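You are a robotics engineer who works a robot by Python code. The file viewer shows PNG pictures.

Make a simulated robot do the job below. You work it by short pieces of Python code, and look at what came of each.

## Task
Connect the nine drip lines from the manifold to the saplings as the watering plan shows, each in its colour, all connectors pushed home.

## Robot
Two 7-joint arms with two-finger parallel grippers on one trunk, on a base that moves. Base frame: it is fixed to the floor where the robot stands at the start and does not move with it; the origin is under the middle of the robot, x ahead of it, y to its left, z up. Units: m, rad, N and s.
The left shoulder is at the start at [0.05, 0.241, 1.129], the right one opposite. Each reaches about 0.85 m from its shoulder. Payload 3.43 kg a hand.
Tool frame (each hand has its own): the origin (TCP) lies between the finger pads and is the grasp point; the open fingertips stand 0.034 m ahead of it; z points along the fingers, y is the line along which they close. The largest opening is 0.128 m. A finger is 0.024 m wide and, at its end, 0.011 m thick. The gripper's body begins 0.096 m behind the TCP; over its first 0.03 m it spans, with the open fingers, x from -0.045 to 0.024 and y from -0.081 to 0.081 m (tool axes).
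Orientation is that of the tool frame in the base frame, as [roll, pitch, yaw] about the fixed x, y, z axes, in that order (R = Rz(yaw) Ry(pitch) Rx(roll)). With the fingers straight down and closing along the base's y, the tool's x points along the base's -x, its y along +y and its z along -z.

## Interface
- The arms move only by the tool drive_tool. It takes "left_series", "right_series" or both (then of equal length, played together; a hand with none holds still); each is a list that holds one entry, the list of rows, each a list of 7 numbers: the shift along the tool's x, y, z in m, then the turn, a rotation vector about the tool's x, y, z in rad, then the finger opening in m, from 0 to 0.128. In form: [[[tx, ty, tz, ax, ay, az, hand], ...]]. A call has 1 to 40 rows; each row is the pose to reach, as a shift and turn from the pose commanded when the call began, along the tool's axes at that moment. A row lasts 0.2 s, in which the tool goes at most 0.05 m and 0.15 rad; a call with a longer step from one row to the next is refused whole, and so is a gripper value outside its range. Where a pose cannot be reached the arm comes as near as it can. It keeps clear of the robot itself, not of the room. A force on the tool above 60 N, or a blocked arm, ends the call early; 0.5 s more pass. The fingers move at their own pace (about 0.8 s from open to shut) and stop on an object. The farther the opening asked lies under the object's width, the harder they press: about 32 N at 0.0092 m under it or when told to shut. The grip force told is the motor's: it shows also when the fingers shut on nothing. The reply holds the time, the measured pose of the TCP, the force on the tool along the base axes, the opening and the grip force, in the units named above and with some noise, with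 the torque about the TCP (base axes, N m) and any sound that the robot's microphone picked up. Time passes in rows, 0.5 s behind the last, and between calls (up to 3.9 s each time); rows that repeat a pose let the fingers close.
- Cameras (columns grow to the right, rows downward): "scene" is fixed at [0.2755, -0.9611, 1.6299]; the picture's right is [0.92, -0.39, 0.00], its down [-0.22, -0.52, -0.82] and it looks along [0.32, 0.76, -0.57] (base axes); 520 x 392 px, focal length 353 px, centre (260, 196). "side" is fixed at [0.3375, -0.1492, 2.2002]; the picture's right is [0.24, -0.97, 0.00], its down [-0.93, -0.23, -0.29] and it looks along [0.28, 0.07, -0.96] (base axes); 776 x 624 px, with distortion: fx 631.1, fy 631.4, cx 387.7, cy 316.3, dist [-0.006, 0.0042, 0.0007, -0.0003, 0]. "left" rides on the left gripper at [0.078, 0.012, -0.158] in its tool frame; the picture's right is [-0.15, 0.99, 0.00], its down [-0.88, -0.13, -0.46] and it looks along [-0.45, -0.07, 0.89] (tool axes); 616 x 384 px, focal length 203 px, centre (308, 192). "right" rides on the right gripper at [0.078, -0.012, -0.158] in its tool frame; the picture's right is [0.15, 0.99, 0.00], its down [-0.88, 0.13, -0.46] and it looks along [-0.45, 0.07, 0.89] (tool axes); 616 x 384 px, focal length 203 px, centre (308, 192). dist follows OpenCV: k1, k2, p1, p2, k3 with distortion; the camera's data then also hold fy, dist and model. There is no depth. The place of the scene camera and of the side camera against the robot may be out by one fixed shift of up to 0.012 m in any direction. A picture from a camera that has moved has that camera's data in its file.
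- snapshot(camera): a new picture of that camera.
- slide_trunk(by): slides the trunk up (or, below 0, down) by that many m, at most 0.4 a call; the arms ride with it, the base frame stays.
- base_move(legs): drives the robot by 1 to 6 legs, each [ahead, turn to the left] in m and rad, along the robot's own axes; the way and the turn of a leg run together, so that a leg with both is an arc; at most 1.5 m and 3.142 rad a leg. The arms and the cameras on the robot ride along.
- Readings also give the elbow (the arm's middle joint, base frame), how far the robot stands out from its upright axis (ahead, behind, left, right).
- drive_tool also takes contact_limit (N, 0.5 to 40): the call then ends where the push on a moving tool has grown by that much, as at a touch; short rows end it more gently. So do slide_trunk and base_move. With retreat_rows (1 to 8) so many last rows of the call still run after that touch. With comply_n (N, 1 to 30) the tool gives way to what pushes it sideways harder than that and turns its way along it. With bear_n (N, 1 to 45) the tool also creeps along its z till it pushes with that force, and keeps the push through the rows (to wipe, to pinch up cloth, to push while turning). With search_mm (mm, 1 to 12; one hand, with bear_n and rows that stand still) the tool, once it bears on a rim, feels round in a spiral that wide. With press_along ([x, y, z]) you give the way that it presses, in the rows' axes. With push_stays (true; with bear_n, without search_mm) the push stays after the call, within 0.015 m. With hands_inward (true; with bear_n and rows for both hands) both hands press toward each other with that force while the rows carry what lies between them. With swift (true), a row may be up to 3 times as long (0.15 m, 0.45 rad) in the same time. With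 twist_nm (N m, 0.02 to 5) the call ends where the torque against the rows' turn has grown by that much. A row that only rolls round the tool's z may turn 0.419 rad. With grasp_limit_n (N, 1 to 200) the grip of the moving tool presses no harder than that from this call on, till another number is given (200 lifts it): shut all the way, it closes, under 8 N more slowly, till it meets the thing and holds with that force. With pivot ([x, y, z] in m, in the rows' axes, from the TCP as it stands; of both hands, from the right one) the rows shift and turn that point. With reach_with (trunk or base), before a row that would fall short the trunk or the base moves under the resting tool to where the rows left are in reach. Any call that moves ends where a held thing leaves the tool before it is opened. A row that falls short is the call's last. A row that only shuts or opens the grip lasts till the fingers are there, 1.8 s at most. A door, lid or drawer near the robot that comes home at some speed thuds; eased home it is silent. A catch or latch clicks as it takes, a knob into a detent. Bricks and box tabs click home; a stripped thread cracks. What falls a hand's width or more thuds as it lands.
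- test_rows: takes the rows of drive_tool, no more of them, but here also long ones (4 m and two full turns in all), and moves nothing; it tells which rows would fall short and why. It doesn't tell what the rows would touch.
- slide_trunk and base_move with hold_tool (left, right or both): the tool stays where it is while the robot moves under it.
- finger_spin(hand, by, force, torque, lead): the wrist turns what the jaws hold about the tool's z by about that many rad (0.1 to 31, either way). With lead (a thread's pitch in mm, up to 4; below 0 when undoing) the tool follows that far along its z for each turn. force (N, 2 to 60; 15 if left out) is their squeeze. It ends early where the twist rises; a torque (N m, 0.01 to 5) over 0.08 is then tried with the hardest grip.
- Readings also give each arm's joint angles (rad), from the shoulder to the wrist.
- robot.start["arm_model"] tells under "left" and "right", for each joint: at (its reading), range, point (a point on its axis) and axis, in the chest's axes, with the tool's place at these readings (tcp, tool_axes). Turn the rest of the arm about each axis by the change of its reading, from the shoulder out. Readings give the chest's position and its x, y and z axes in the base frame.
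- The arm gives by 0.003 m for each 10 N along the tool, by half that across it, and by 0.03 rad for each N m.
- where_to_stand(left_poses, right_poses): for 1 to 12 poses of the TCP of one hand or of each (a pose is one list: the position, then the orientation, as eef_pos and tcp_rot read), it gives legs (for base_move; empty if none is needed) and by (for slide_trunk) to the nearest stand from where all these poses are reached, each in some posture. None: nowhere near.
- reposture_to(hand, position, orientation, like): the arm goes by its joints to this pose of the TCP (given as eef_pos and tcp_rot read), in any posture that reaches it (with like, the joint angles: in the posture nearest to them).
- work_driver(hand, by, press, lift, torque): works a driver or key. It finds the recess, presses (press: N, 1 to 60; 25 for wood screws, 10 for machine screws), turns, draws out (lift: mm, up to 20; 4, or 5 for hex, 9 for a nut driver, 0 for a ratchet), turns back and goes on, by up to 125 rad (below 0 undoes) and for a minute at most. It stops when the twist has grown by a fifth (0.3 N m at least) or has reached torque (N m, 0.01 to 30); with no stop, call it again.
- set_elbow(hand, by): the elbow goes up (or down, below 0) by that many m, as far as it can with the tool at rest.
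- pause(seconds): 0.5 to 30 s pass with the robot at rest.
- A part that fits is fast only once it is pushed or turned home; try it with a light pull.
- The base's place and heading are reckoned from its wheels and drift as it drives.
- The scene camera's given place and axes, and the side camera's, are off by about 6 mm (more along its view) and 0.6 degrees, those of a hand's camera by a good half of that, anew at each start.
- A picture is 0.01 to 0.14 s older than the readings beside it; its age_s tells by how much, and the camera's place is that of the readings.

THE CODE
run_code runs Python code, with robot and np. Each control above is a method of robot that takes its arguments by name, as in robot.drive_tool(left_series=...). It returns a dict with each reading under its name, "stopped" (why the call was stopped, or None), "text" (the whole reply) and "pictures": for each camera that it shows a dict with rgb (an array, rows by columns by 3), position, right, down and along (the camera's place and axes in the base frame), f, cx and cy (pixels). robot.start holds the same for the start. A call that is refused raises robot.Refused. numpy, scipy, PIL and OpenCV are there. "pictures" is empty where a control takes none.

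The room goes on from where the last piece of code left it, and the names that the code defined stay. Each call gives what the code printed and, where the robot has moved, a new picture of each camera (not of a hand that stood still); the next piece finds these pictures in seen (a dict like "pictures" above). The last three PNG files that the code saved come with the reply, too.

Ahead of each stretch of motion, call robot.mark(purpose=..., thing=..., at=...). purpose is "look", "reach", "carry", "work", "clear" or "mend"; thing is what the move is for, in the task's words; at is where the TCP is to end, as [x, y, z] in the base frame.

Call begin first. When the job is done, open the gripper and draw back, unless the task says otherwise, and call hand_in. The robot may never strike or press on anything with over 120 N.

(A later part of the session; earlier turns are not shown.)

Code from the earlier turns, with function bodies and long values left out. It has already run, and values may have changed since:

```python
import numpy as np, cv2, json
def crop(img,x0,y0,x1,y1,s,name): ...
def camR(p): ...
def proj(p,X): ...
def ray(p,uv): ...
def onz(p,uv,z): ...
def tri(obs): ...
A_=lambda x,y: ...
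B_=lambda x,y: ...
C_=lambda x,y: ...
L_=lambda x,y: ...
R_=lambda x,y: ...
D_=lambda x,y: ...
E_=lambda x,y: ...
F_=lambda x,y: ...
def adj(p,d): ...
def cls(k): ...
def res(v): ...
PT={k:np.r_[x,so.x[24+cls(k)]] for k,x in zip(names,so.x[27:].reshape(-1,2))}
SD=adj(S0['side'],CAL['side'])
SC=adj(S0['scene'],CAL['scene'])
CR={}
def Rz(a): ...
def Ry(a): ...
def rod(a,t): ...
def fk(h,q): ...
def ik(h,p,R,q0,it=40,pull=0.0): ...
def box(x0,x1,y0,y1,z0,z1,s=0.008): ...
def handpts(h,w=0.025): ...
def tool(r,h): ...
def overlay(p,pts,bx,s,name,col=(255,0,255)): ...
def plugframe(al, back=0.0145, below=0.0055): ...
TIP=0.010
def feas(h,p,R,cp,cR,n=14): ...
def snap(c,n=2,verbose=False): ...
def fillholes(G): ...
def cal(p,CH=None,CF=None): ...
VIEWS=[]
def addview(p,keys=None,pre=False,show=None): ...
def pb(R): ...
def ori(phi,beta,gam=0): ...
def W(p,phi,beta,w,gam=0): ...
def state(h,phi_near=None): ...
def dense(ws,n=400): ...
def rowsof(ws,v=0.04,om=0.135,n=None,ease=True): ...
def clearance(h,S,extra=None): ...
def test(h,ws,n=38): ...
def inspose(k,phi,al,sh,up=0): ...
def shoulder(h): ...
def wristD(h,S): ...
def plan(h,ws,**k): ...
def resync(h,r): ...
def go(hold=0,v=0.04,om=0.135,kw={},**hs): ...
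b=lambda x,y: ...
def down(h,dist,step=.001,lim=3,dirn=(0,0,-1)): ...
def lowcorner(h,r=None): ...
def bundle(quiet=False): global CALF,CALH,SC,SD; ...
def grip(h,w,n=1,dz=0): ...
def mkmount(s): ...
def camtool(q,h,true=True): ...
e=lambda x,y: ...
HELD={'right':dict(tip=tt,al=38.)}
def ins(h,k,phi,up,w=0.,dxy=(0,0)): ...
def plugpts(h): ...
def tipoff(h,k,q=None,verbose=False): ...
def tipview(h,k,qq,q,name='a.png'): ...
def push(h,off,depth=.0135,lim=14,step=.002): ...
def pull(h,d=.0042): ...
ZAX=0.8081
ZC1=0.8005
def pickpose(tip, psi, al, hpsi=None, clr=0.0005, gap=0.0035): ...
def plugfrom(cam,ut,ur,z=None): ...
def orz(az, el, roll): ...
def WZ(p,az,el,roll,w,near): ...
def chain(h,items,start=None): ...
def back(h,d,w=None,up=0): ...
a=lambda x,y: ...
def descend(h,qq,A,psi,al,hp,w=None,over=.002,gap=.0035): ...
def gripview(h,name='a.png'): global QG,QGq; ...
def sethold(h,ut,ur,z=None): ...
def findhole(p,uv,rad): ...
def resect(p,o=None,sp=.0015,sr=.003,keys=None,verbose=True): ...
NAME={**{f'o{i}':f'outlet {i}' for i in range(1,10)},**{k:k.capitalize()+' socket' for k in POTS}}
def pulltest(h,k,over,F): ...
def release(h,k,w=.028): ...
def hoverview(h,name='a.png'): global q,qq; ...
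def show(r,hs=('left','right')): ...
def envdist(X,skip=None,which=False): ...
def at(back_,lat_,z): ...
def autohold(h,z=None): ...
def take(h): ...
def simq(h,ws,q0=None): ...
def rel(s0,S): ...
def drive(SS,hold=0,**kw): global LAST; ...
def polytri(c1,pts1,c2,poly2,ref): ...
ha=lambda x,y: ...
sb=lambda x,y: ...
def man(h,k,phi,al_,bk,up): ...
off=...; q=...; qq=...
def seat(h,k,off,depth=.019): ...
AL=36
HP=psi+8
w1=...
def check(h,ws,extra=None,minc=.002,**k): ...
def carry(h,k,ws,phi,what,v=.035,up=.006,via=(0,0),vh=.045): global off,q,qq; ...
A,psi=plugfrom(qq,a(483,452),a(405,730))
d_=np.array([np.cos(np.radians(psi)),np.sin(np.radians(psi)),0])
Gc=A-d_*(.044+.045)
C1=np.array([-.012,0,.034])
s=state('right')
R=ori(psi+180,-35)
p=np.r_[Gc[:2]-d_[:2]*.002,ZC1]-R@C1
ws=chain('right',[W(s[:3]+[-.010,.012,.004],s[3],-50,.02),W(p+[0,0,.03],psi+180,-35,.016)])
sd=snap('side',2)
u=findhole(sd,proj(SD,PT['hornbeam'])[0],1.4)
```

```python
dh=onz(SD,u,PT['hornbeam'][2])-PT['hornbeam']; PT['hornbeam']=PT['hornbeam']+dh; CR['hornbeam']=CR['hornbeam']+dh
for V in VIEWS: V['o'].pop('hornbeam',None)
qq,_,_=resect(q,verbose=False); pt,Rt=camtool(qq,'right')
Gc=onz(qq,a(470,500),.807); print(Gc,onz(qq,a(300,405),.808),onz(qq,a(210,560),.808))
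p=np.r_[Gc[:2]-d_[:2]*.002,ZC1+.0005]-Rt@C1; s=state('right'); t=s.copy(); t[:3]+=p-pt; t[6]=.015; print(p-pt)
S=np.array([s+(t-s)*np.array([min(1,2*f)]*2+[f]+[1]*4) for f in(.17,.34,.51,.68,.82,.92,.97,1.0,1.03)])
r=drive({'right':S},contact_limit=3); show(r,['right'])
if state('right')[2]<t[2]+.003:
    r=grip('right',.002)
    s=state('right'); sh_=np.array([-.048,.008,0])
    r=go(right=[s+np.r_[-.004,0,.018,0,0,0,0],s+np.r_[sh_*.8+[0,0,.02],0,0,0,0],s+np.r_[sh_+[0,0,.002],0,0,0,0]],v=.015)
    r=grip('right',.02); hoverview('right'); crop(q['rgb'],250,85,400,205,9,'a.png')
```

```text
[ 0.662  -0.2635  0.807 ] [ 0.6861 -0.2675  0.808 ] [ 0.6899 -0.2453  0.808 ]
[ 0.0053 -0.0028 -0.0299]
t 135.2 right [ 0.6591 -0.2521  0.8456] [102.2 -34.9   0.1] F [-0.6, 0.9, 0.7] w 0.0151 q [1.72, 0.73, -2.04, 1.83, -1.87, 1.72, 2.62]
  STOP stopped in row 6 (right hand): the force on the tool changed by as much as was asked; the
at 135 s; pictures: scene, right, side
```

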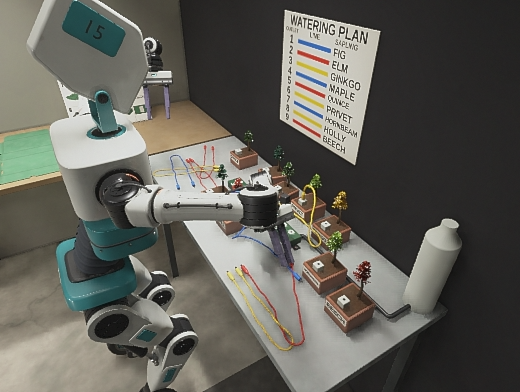

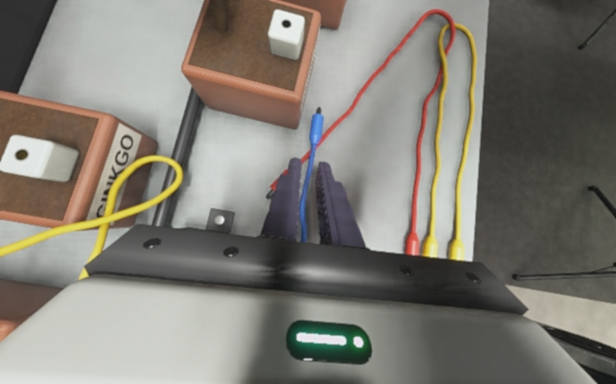

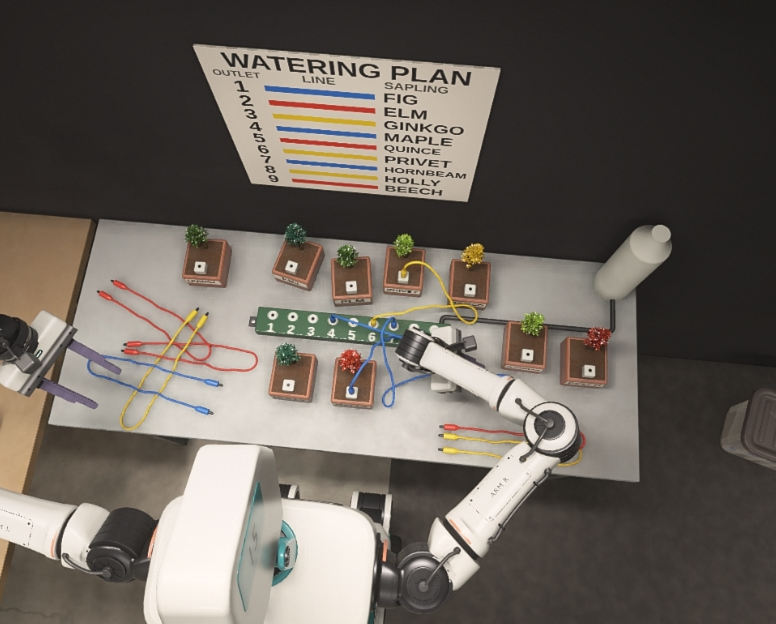

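```python
nl=np.array([-d_[1],d_[0],0]); s=state('right'); t2=t.copy(); t2[:3]+=-nl*.0038-d_*.010; t2[6]=.0151
S=np.array([np.r_[t2[:2],s[2]+.0005,t2[3:]]]+[np.r_[t2[:2],t2[2]+z,t2[3:]] for z in(.006,.003,.0015,.0003,-.0009)])
r=drive({'right':S},contact_limit=3); show(r,['right'])
if state('right')[2]<t[2]+.003:
    r=grip('right',.002)
    s=state('right'); sh_=np.array([-.044,0,0])
    r=go(right=[s+np.r_[-.004,0,.02,0,0,0,0],s+np.r_[sh_*.8+[0,0,.022],0,0,0,0],s+np.r_[sh_+[0,0,.002],0,0,0,0]],v=.015)
    r=grip('right',.02); hoverview('right'); crop(q['rgb'],250,85,400,205,9,'a.png')
```

```text
t 137.2 right [ 0.6555 -0.2457  0.8375] [102.2 -34.9   0.1] F [0.0, 0.0, 0.7] w 0.0151 q [1.7, 0.71, -2.04, 1.83, -1.87, 1.71, 2.65]
  STOP stopped in row 6 (right hand): the force on the tool changed by as much as was asked; the 
t 138.0 right [ 0.6553 -0.2456  0.8374] [101.8 -35.2  -0.1] F [-0.22, -0.12, 0.35] w 0.0038 q [1.7, 0.71, -2.04, 1.84, -1.88, 1.72, 2.66]
t 139.9 right [ 0.611  -0.2432  0.8375] [102.1 -35.    0.1] F [0.1, -0.2, -0.2] w 0.0038 q [1.69, 0.75, -2.03, 2.0, -1.87, 1.76, 2.78]
t 140.4 right [ 0.611  -0.2432  0.8376] [102. -35.  -0.] F [0.09, -0.28, 0.3] w 0.0201 q [1.69, 0.75, -2.03, 2.0, -1.87, 1.76, 2.78]
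holes []
at 140 s; pictures: scene, right, side, a.png
```

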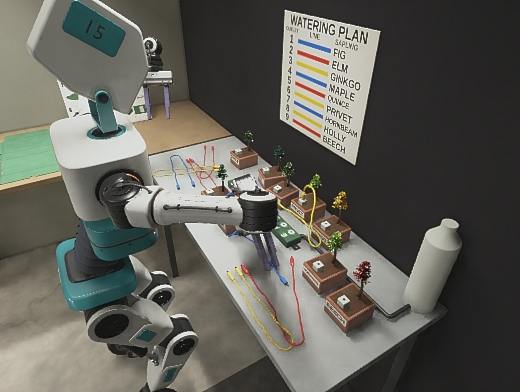

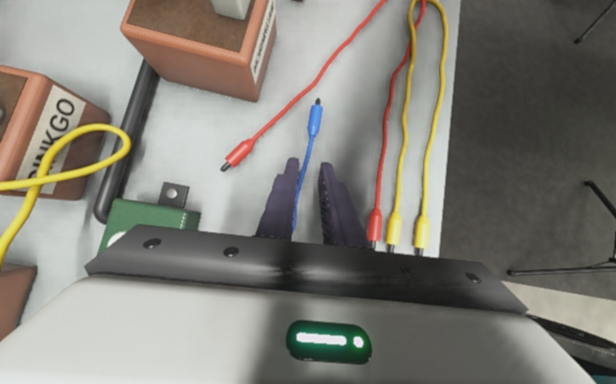

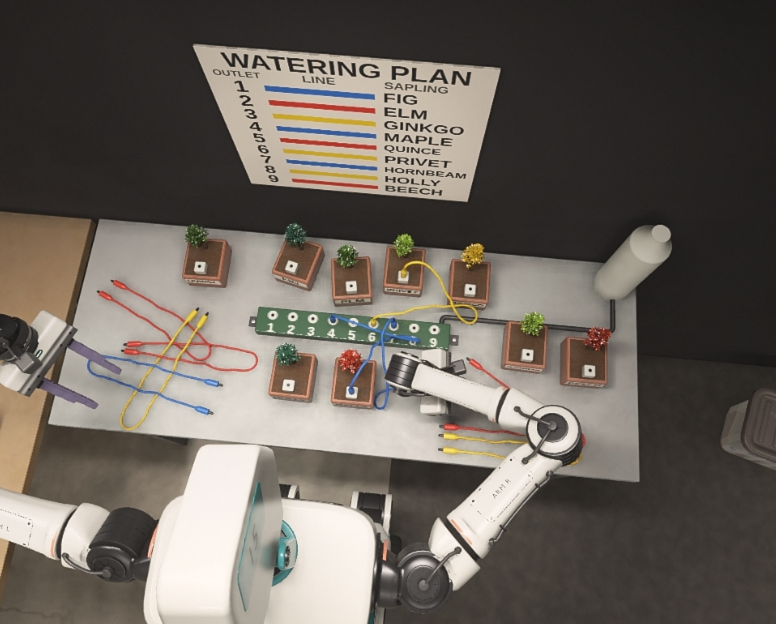

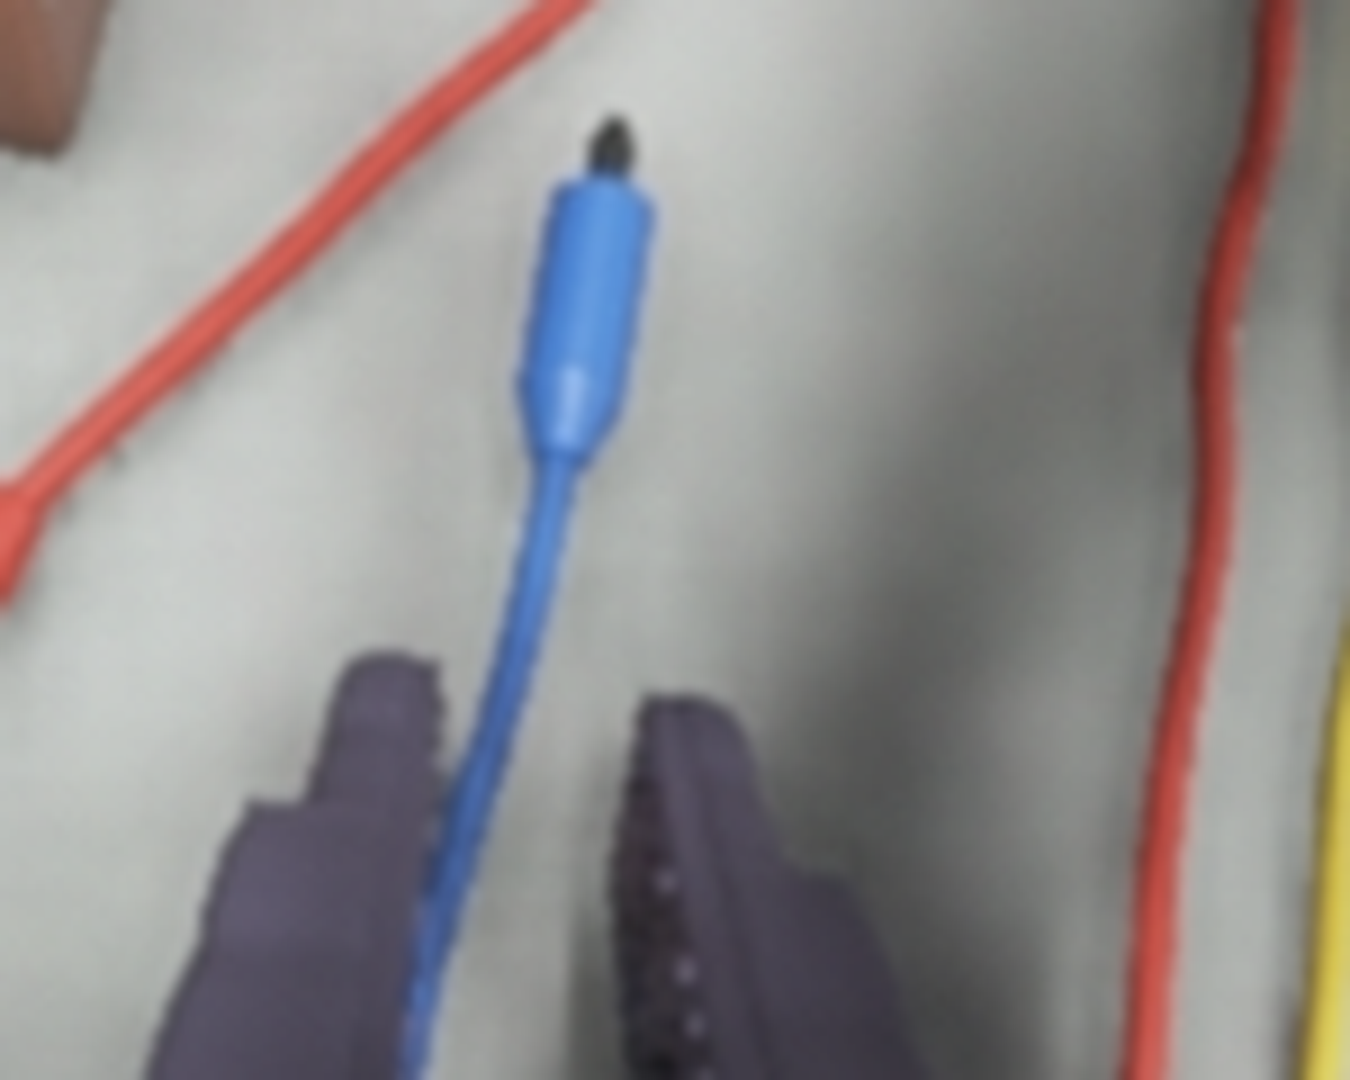

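```python
a2=lambda x,y:np.array((250+x/9,85+y/9))
A,psi=plugfrom(qq,a2(617,118),a2(557,458))
AL=35; p,R,sh,dd=pickpose(A,psi,AL,psi,gap=.004); pt,Rt=camtool(qq,'right'); s=state('right'); e=s[:3]-pt; print(e)
ws=chain('right',[W((s[:3]+p+e)/2+[0,0,.012],psi+180,-45,.024),W(p+e+[0,0,.006],psi+180,AL-90,.024)])
robot.mark(purpose='reach',thing='other end of the blue line in outlet 7',at=p.tolist())
if check('right',ws):
    r=go(right=ws,v=.02); r=down('right',.008,step=.0014)
    HELD['right']=dict(tip=sh+dd*TIP,al=AL)
    if take('right'):
        s=state('right')
        carry('right','hornbeam',[W(s[:3]+[0,-.005,.04],s[3]-3,-48,0),W([.63,-.345,.95],75,-5,0)],45,'blue drip line',via=(-.01,-.004),vh=.03)
```

```text
plug [ 0.6307 -0.3405  0.8076] -81.0 len 0.0434
[ 0.0008 -0.0036  0.0013]
right rows 5 wristD [0.364, 0.392] clear (0.0217, 'c_maple', 2) | every row is in reach
t 141.8 right [ 0.6234 -0.2931  0.8368] [ 98.6 -55.1  -0.1] F [-0.1, -0.6, -0.3] w 0.0238 q [1.67, 0.63, -2.19, 1.88, -1.96, 1.94, 2.86]
t 143.3 right [ 0.6219 -0.2951  0.8289] [ 98.6 -55.    0. ] F [-0.1, 0.0, 0.0] w 0.0238 q [1.65, 0.63, -2.2, 1.87, -1.96, 1.92, 2.86]
t 143.9 right [ 0.622  -0.295   0.8289] [ 98.6 -55.    0. ] F [-0.16, 0.07, 0.36] w 0.0117 q [1.65, 0.62, -2.2, 1.87, -1.96, 1.92, 2.86]
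C1 [ 0.6248 -0.3151  0.8   ] [ 98.8 -55.    0.1] ['hornbeam']
tip [0.0108 0.0045 0.0535] planned [0.0097 0.     0.0527] al 35.0 gap 0.0053
at 144 s; pictures: scene, right, side, g.png
```

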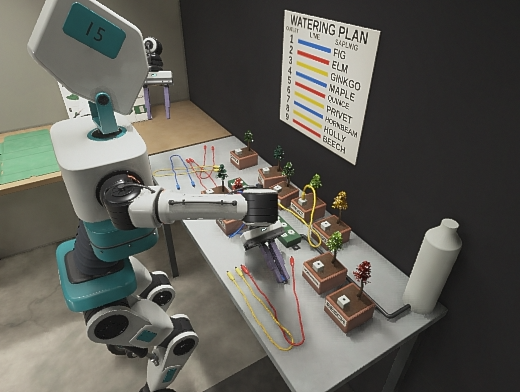

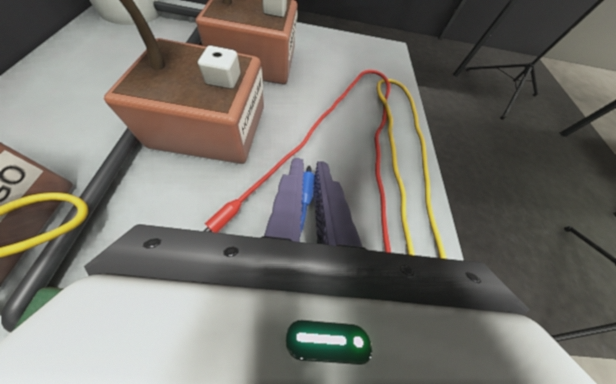

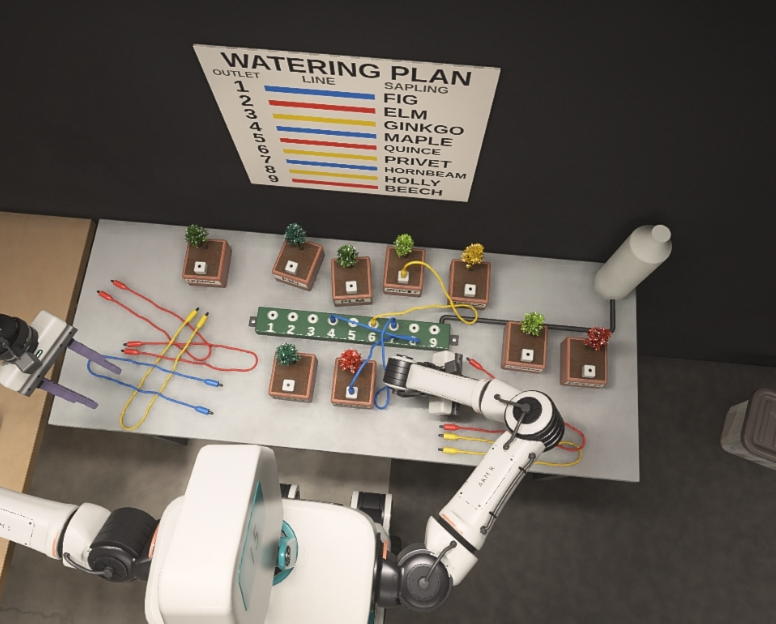

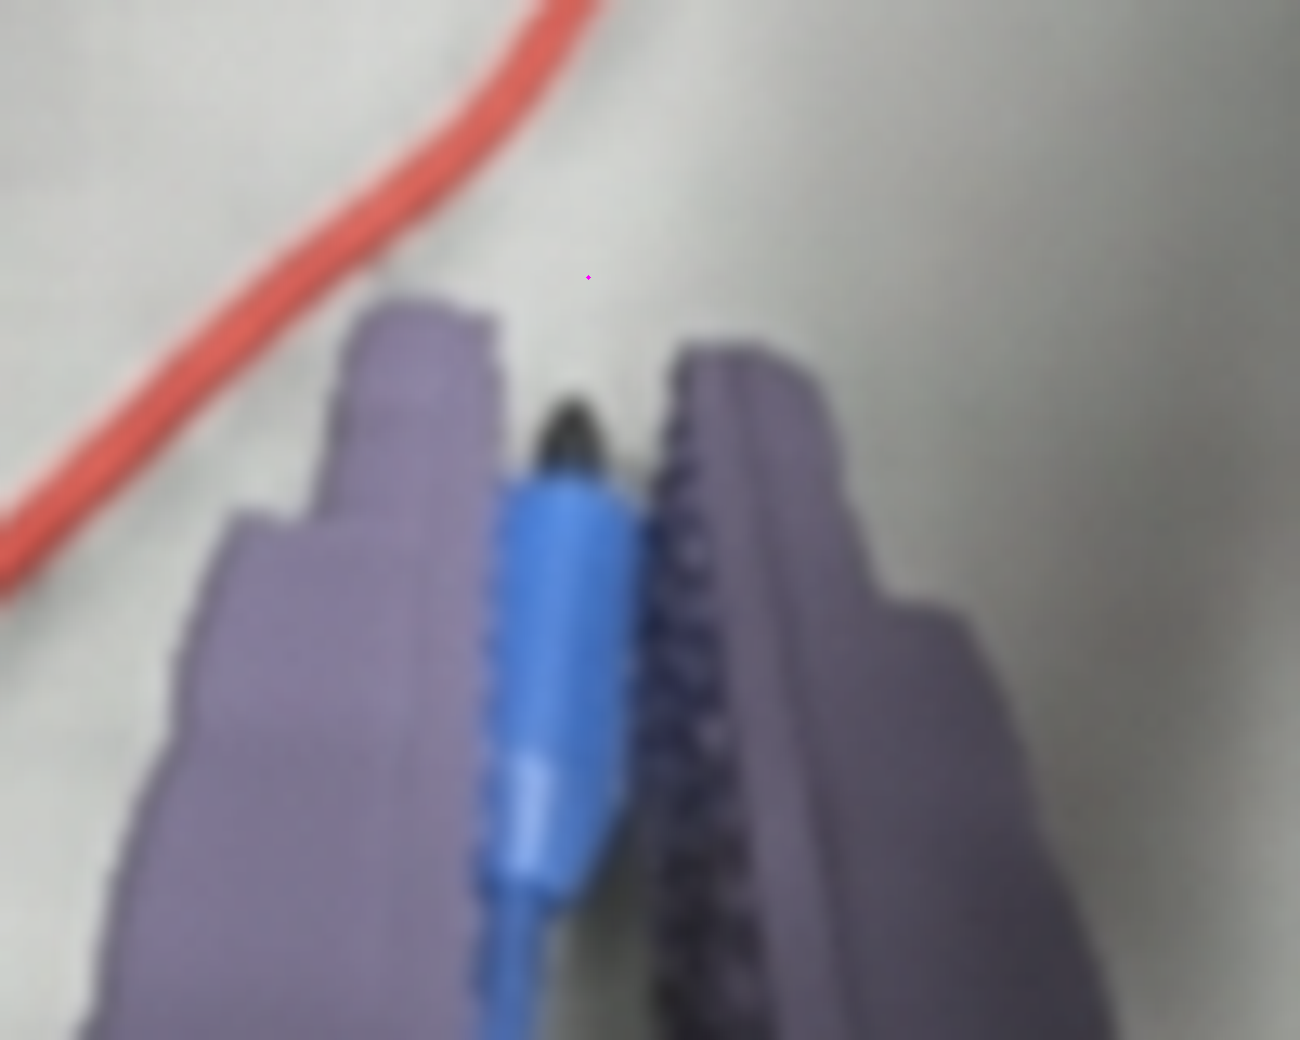

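```python
plan_tip=HELD['right']['tip'].copy(); sethold('right',(575,398),(515,892))
a_=np.radians(35); dd=np.array([np.sin(a_),0,np.cos(a_)]); sl=(plan_tip-HELD['right']['tip'])@dd; print(sl)
robot.mark(purpose='mend',thing='grip on the blue plug',at=(state('right')[:3]+[0,.012,0]).tolist())
r=grip('right',.02,dz=.0005); s=state('right'); t=s.copy(); t[:3]-=ori(*s[3:6])@dd*sl
r=drive({'right':np.array([(s+t)/2,t,t-[0,0,.0005,0,0,0,0]])}); HELD['right']['tip']=plan_tip
if take('right'):
    s=state('right')
    carry('right','hornbeam',[W(s[:3]+[0,-.005,.04],s[3]-3,-48,0),W([.63,-.345,.95],75,-5,0)],45,'blue drip line',via=(-.01,-.004),vh=.03)
```

```text
tip [ 0.0031 -0.0002  0.0424] planned [0.0097 0.     0.0527] len 0.0437 dir [0.5443 0.0231 0.8386] al 35.0 gap -0.0083
0.012260550077663584
t 144.7 right [ 0.6223 -0.2933  0.8307] [ 98.6 -55.1   0. ] F [0.8, -0.6, -0.6] w 0.0196 q [1.65, 0.62, -2.19, 1.87, -1.96, 1.93, 2.86]
t 146.3 right [ 0.6227 -0.282   0.8291] [ 98.6 -55.1   0. ] F [-0.17, 0.09, 0.04] w 0.0115 q [1.64, 0.59, -2.18, 1.86, -1.94, 1.94, 2.88]
C1 [ 0.6251 -0.3019  0.8009] [ 98.7 -55.1   0.1] ['hornbeam']
tip [ 0.0095 -0.      0.0531] planned [0.0097 0.     0.0527] al 34.9 gap 0.0042
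right rows 18 wristD [0.375, 0.433] clear (-0.0012, 's_hornbeam', 16) | every row is in reach
right rows 17 wristD [0.375, 0.433] clear (0.006, 's_hornbeam', 15) | every row is in reach
t 150.2 right [ 0.6974 -0.3707  0.9367] [44.6 35.  -0.2] F [-0.5, 0.2, -0.3] w 0.0115 q [1.82, 1.6, -1.78, 1.72, -1.25, 1.08, 2.56]
tip - hole [-2.6  1.9  7.5] holes seen ['o8', 'o9', 'hornbeam', 'beech'] lean [44.7 34.8 -0.2]
at 151 s; pictures: scene, right, side, g.png, a.png
```

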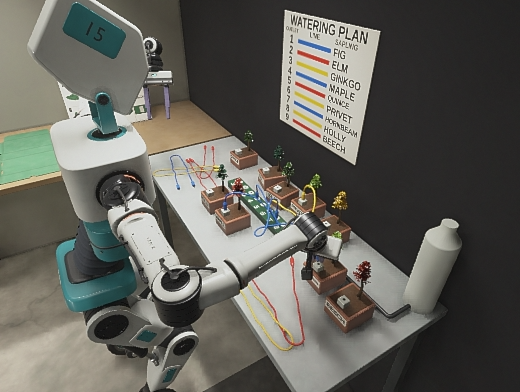

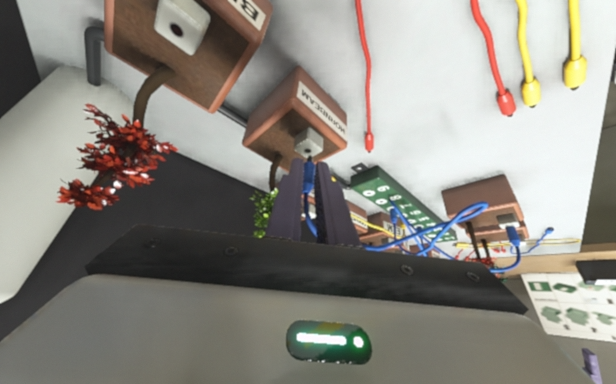

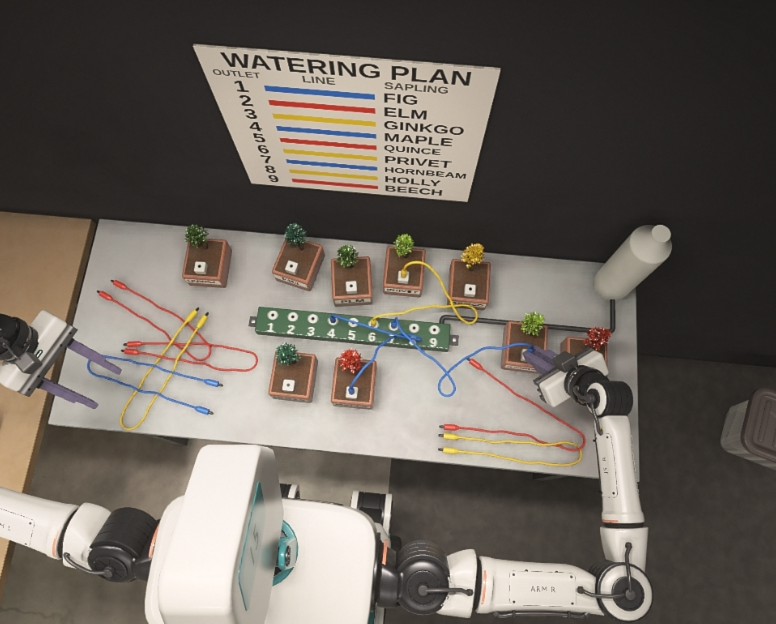

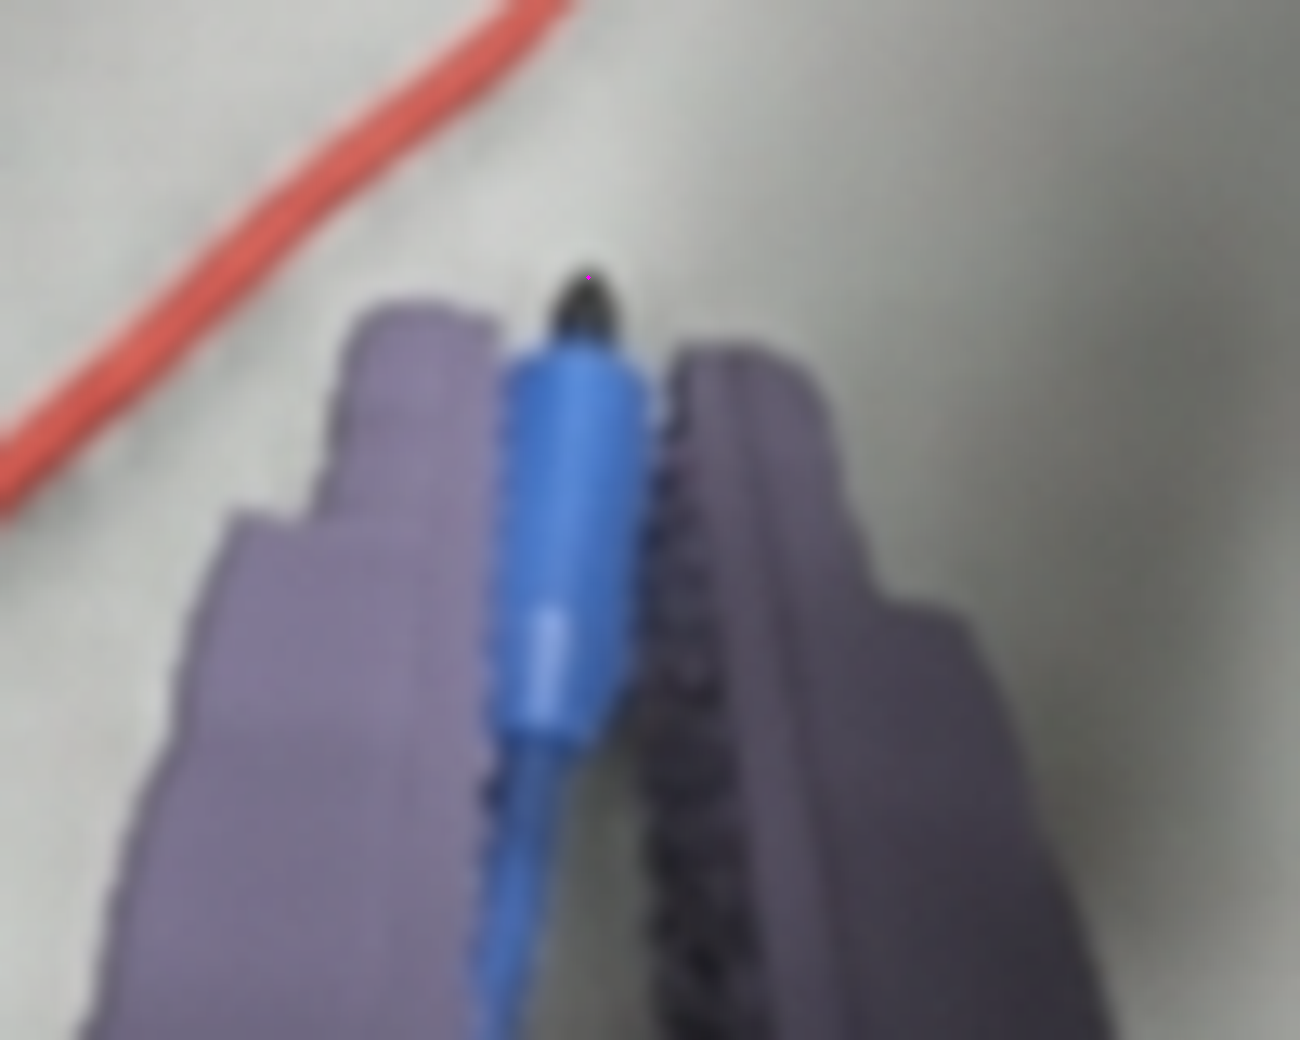

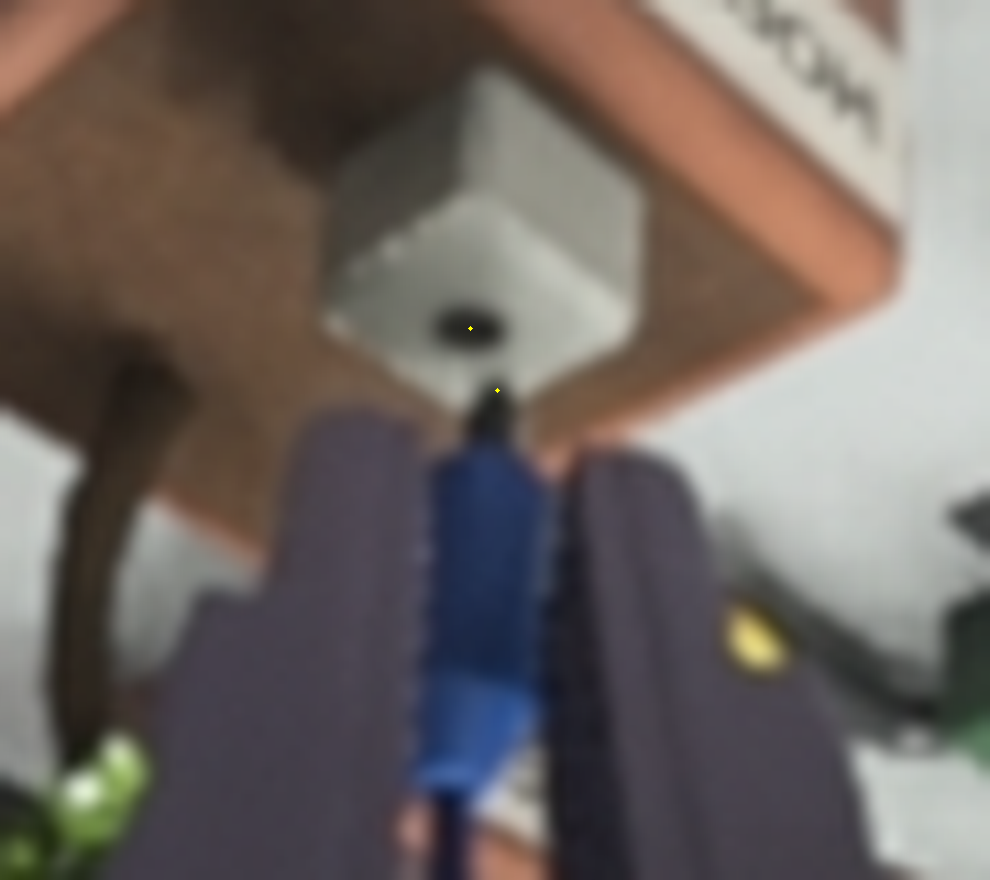

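```python
seat('right','hornbeam',off)
sd=snap('side',3); crop(sd['rgb'],420,335,610,475,7,'a.png')
```

```text
t 154.6 right [ 0.7003 -0.3712  0.9185] [44.8 35.4 -0.3] F [-2.4, 0.0, 2.5] w 0.0115 q [1.78, 1.6, -1.8, 1.71, -1.24, 1.02, 2.52]
  STOP stopped in row 12 (right hand): the force on the tool changed by as much as was asked; the
   {'heard': 'snap'}
tip - hole [  0.9   0.6 -11.1] holes seen ['o9', 'beech'] lean [44.9 35.4 -0.3]
t 155.4 right [ 0.7    -0.3719  0.9175] [44.9 34.9  0. ] F [-1.42, 1.93, -1.15] w 0.0114 q [1.78, 1.59, -1.8, 1.7, -1.24, 1.03, 2.52]
tip - hole [  0.3   0.1 -10.5] holes seen ['o3', 'o8', 'o9', 'beech'] lean [45.1 35.  -0.3]
t 156.3 right [ 0.7027 -0.3732  0.918 ] [45.  34.7 -0.3] F [-0.97, 0.13, -4.11] w 0.0114 q [1.78, 1.59, -1.8, 1.7, -1.24, 1.03, 2.52]
tip - hole [  1.5  -1.1 -10.6] holes seen ['o9', 'beech'] lean [44.9 34.7 -0.3]
heard snap holds True
at 156 s; pictures: scene, right, side, a.png
```

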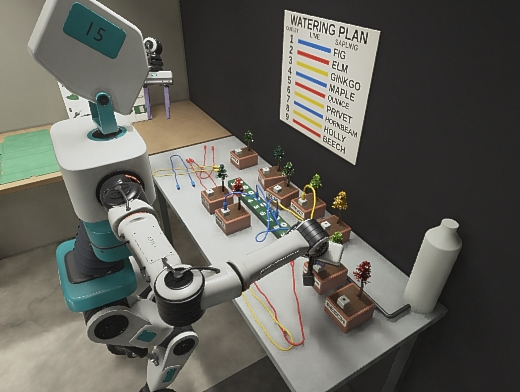

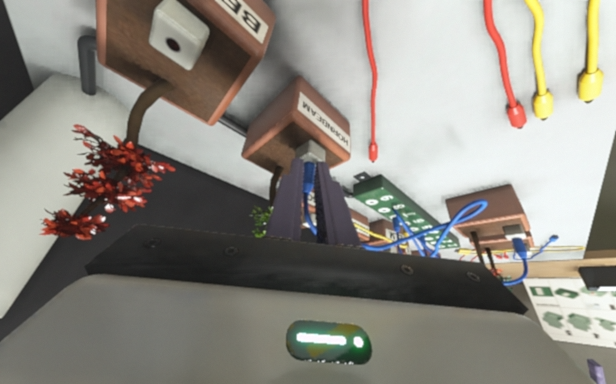

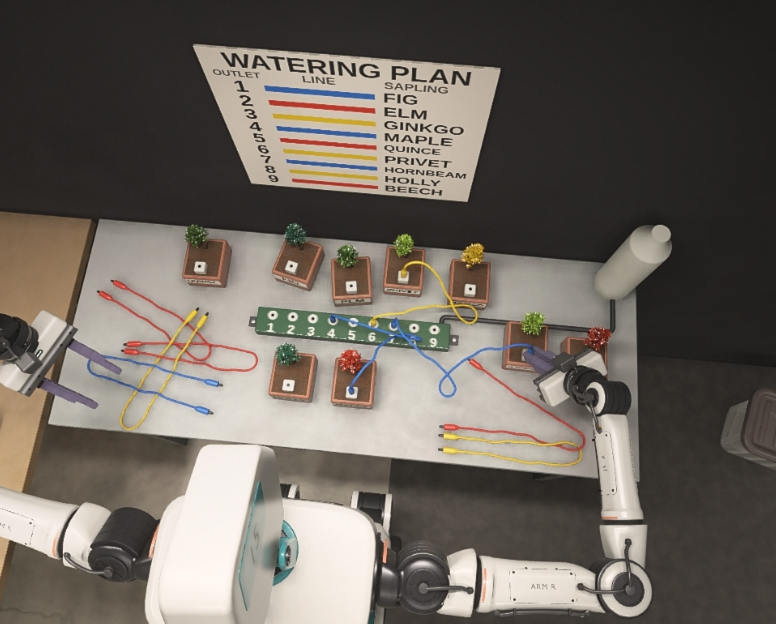

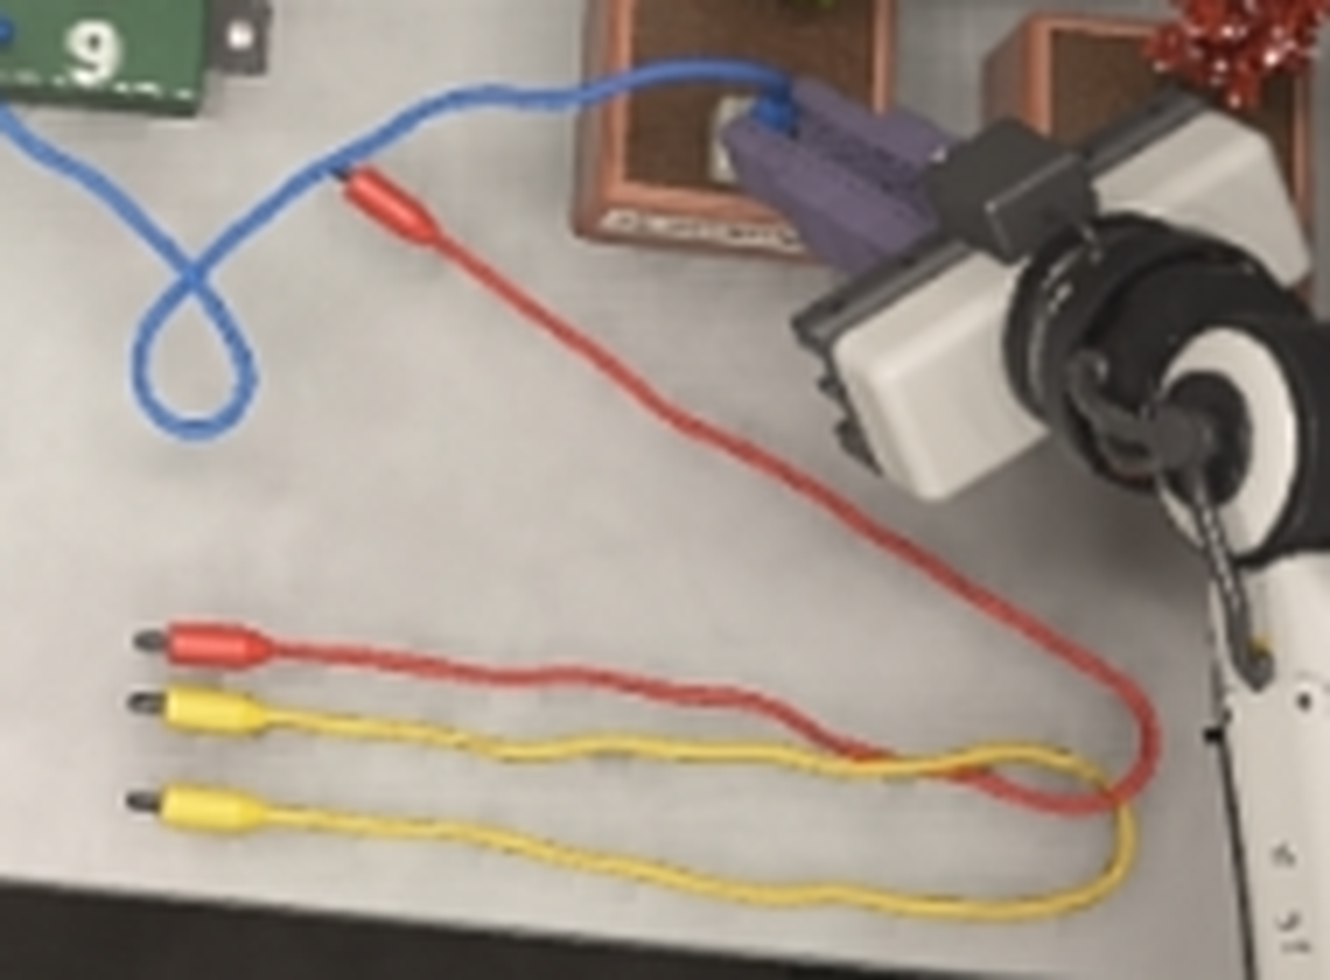

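```python
sa=lambda x,y:(420+x/7,335+y/7)
A,psi=plugfrom(SD,sa(128,702),sa(272,715)); Ar,psr=plugfrom(SD,sa(133,640),sa(275,648))
AL=30; p,R,sh,dd=pickpose(A,psi,AL,psi); d_=np.array([np.cos(np.radians(psi)),np.sin(np.radians(psi)),0]); n_=np.array([d_[1],-d_[0],0])
ph=p-d_*.036+[0,0,.028]; SKIP='hornbeam'
w1=chain('right',[back('right',.035,.024,.008),([.665,-.395,.99],52,55,170,.02),([.61,-.37,1.01],72,52,100,.014),([.545,-.32,.95],92,38,25,.009),W(ph,psi+180,AL-90,.008)])
if check('right',w1):
    release('right','hornbeam',.024)
    robot.mark(purpose='reach',thing='yellow drip line at the front right',at=p.tolist())
    r=go(right=w1); SKIP=None
    hoverview('right')
```

```text
plug [ 0.5112 -0.2102  0.8076] 98.6 len 0.0448
plug [ 0.5303 -0.2075  0.8076] 100.5 len 0.0443
right rows 33 wristD [0.403, 0.442] clear (0.0351, 'c_hornbeam', 0) | every row is in reach
released 0.0234 [0.4, 0.5, 0.2] None
t 165.0 right [ 0.5259 -0.295   0.8537] [-81.9 -59.7  -0.5] F [0.4, -0.1, 0.6] w 0.0086 q [1.8, 1.65, -2.26, 1.67, -0.54, 1.31, -1.96]
holes ['o5', 'o8', 'o9']
at 165 s; pictures: scene, right, side, a.png
```

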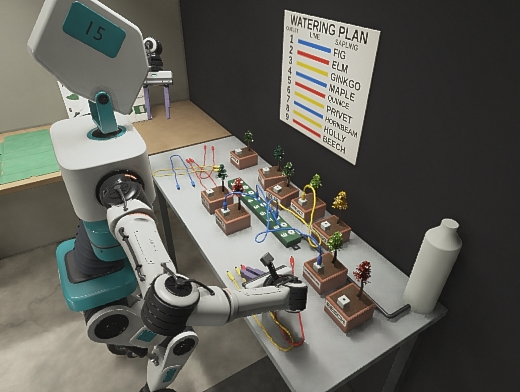

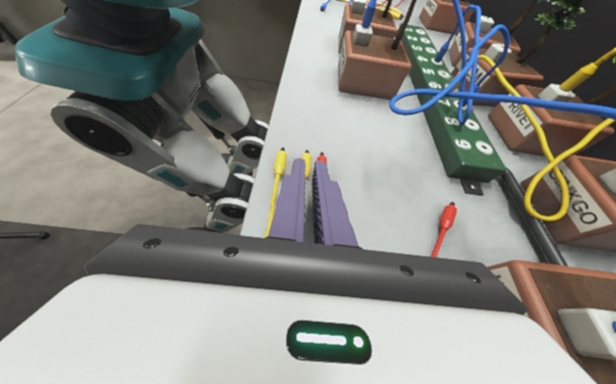

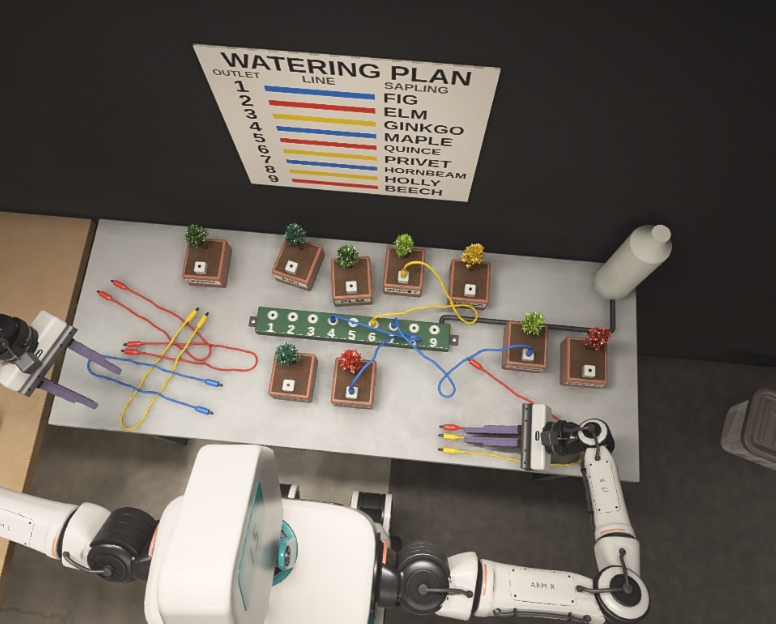

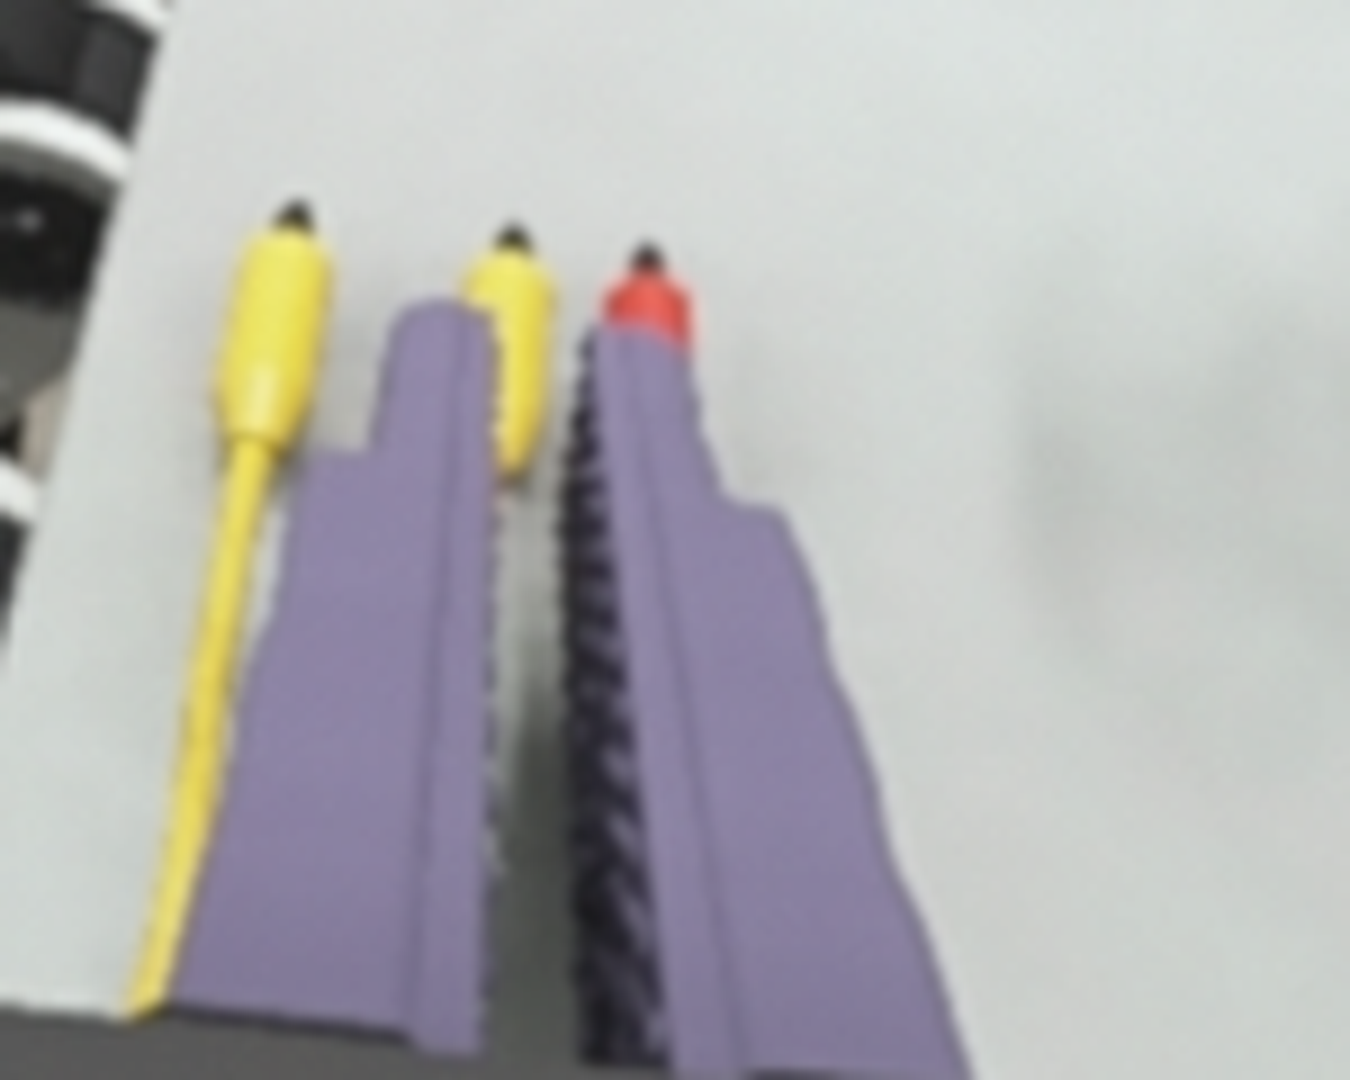

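```python
e1=onz(qq,a(514,228),ZAX)-A; e2=onz(qq,a(648,246),ZAX)-Ar; print(e1,e2)
cy=onz(SD,sa(328,720),.806); crd=onz(SD,sa(330,653),.806); cf=onz(SD,sa(325,820),.806)
print('red',(crd-cy)@n_,'front yellow',(cf-cy)@n_,'along',(cy-A)@d_)
pt,Rt=camtool(qq,'right'); s=state('right')
tgt=np.r_[(cy+n_*(((e1+e2)/2)@n_-.0002))[:2],ZC1+.0008]-R@C1; t=W(s[:3]+tgt-pt,psi+180,-60,.0086); t=chain('right',[t])[0]; print(tgt-pt)
S=np.array([s+(t-s)*np.array([min(1,2*f)]*2+[f]+[1]*4) for f in(.19,.38,.57,.74,.86,.94,1.0)])
r=drive({'right':S},contact_limit=3); show(r,['right'])
if not r['stopped']:
    s=state('right'); S=np.array([s+np.r_[n_*.006*f,0,0,0,.024*f] for f in(.33,.66,1,1)]); r=drive({'right':S}); show(r,['right'])
hoverview('right')
```

```text
[ 0.0004 -0.0012  0.0005] [ 0.     -0.0009  0.0005]
red 0.020733154665872368 front yellow -0.03061339418188105 along -0.0625652237478715
[-0.0023 -0.0002 -0.0251]
t 166.6 right [ 0.5219 -0.2954  0.8305] [-82.1 -59.6  -0.7] F [-0.1, 0.2, 0.3] w 0.0086 q [1.75, 1.61, -2.31, 1.64, -0.5, 1.27, -2.04]
t 167.7 right [ 0.5275 -0.2943  0.8305] [-82.1 -59.6  -0.5] F [0.9, 0.0, 0.8] w 0.0322 q [1.74, 1.59, -2.31, 1.62, -0.48, 1.27, -2.05]
holes ['o5', 'o8', 'o9']
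at 168 s; pictures: scene, right, side, a.png
```

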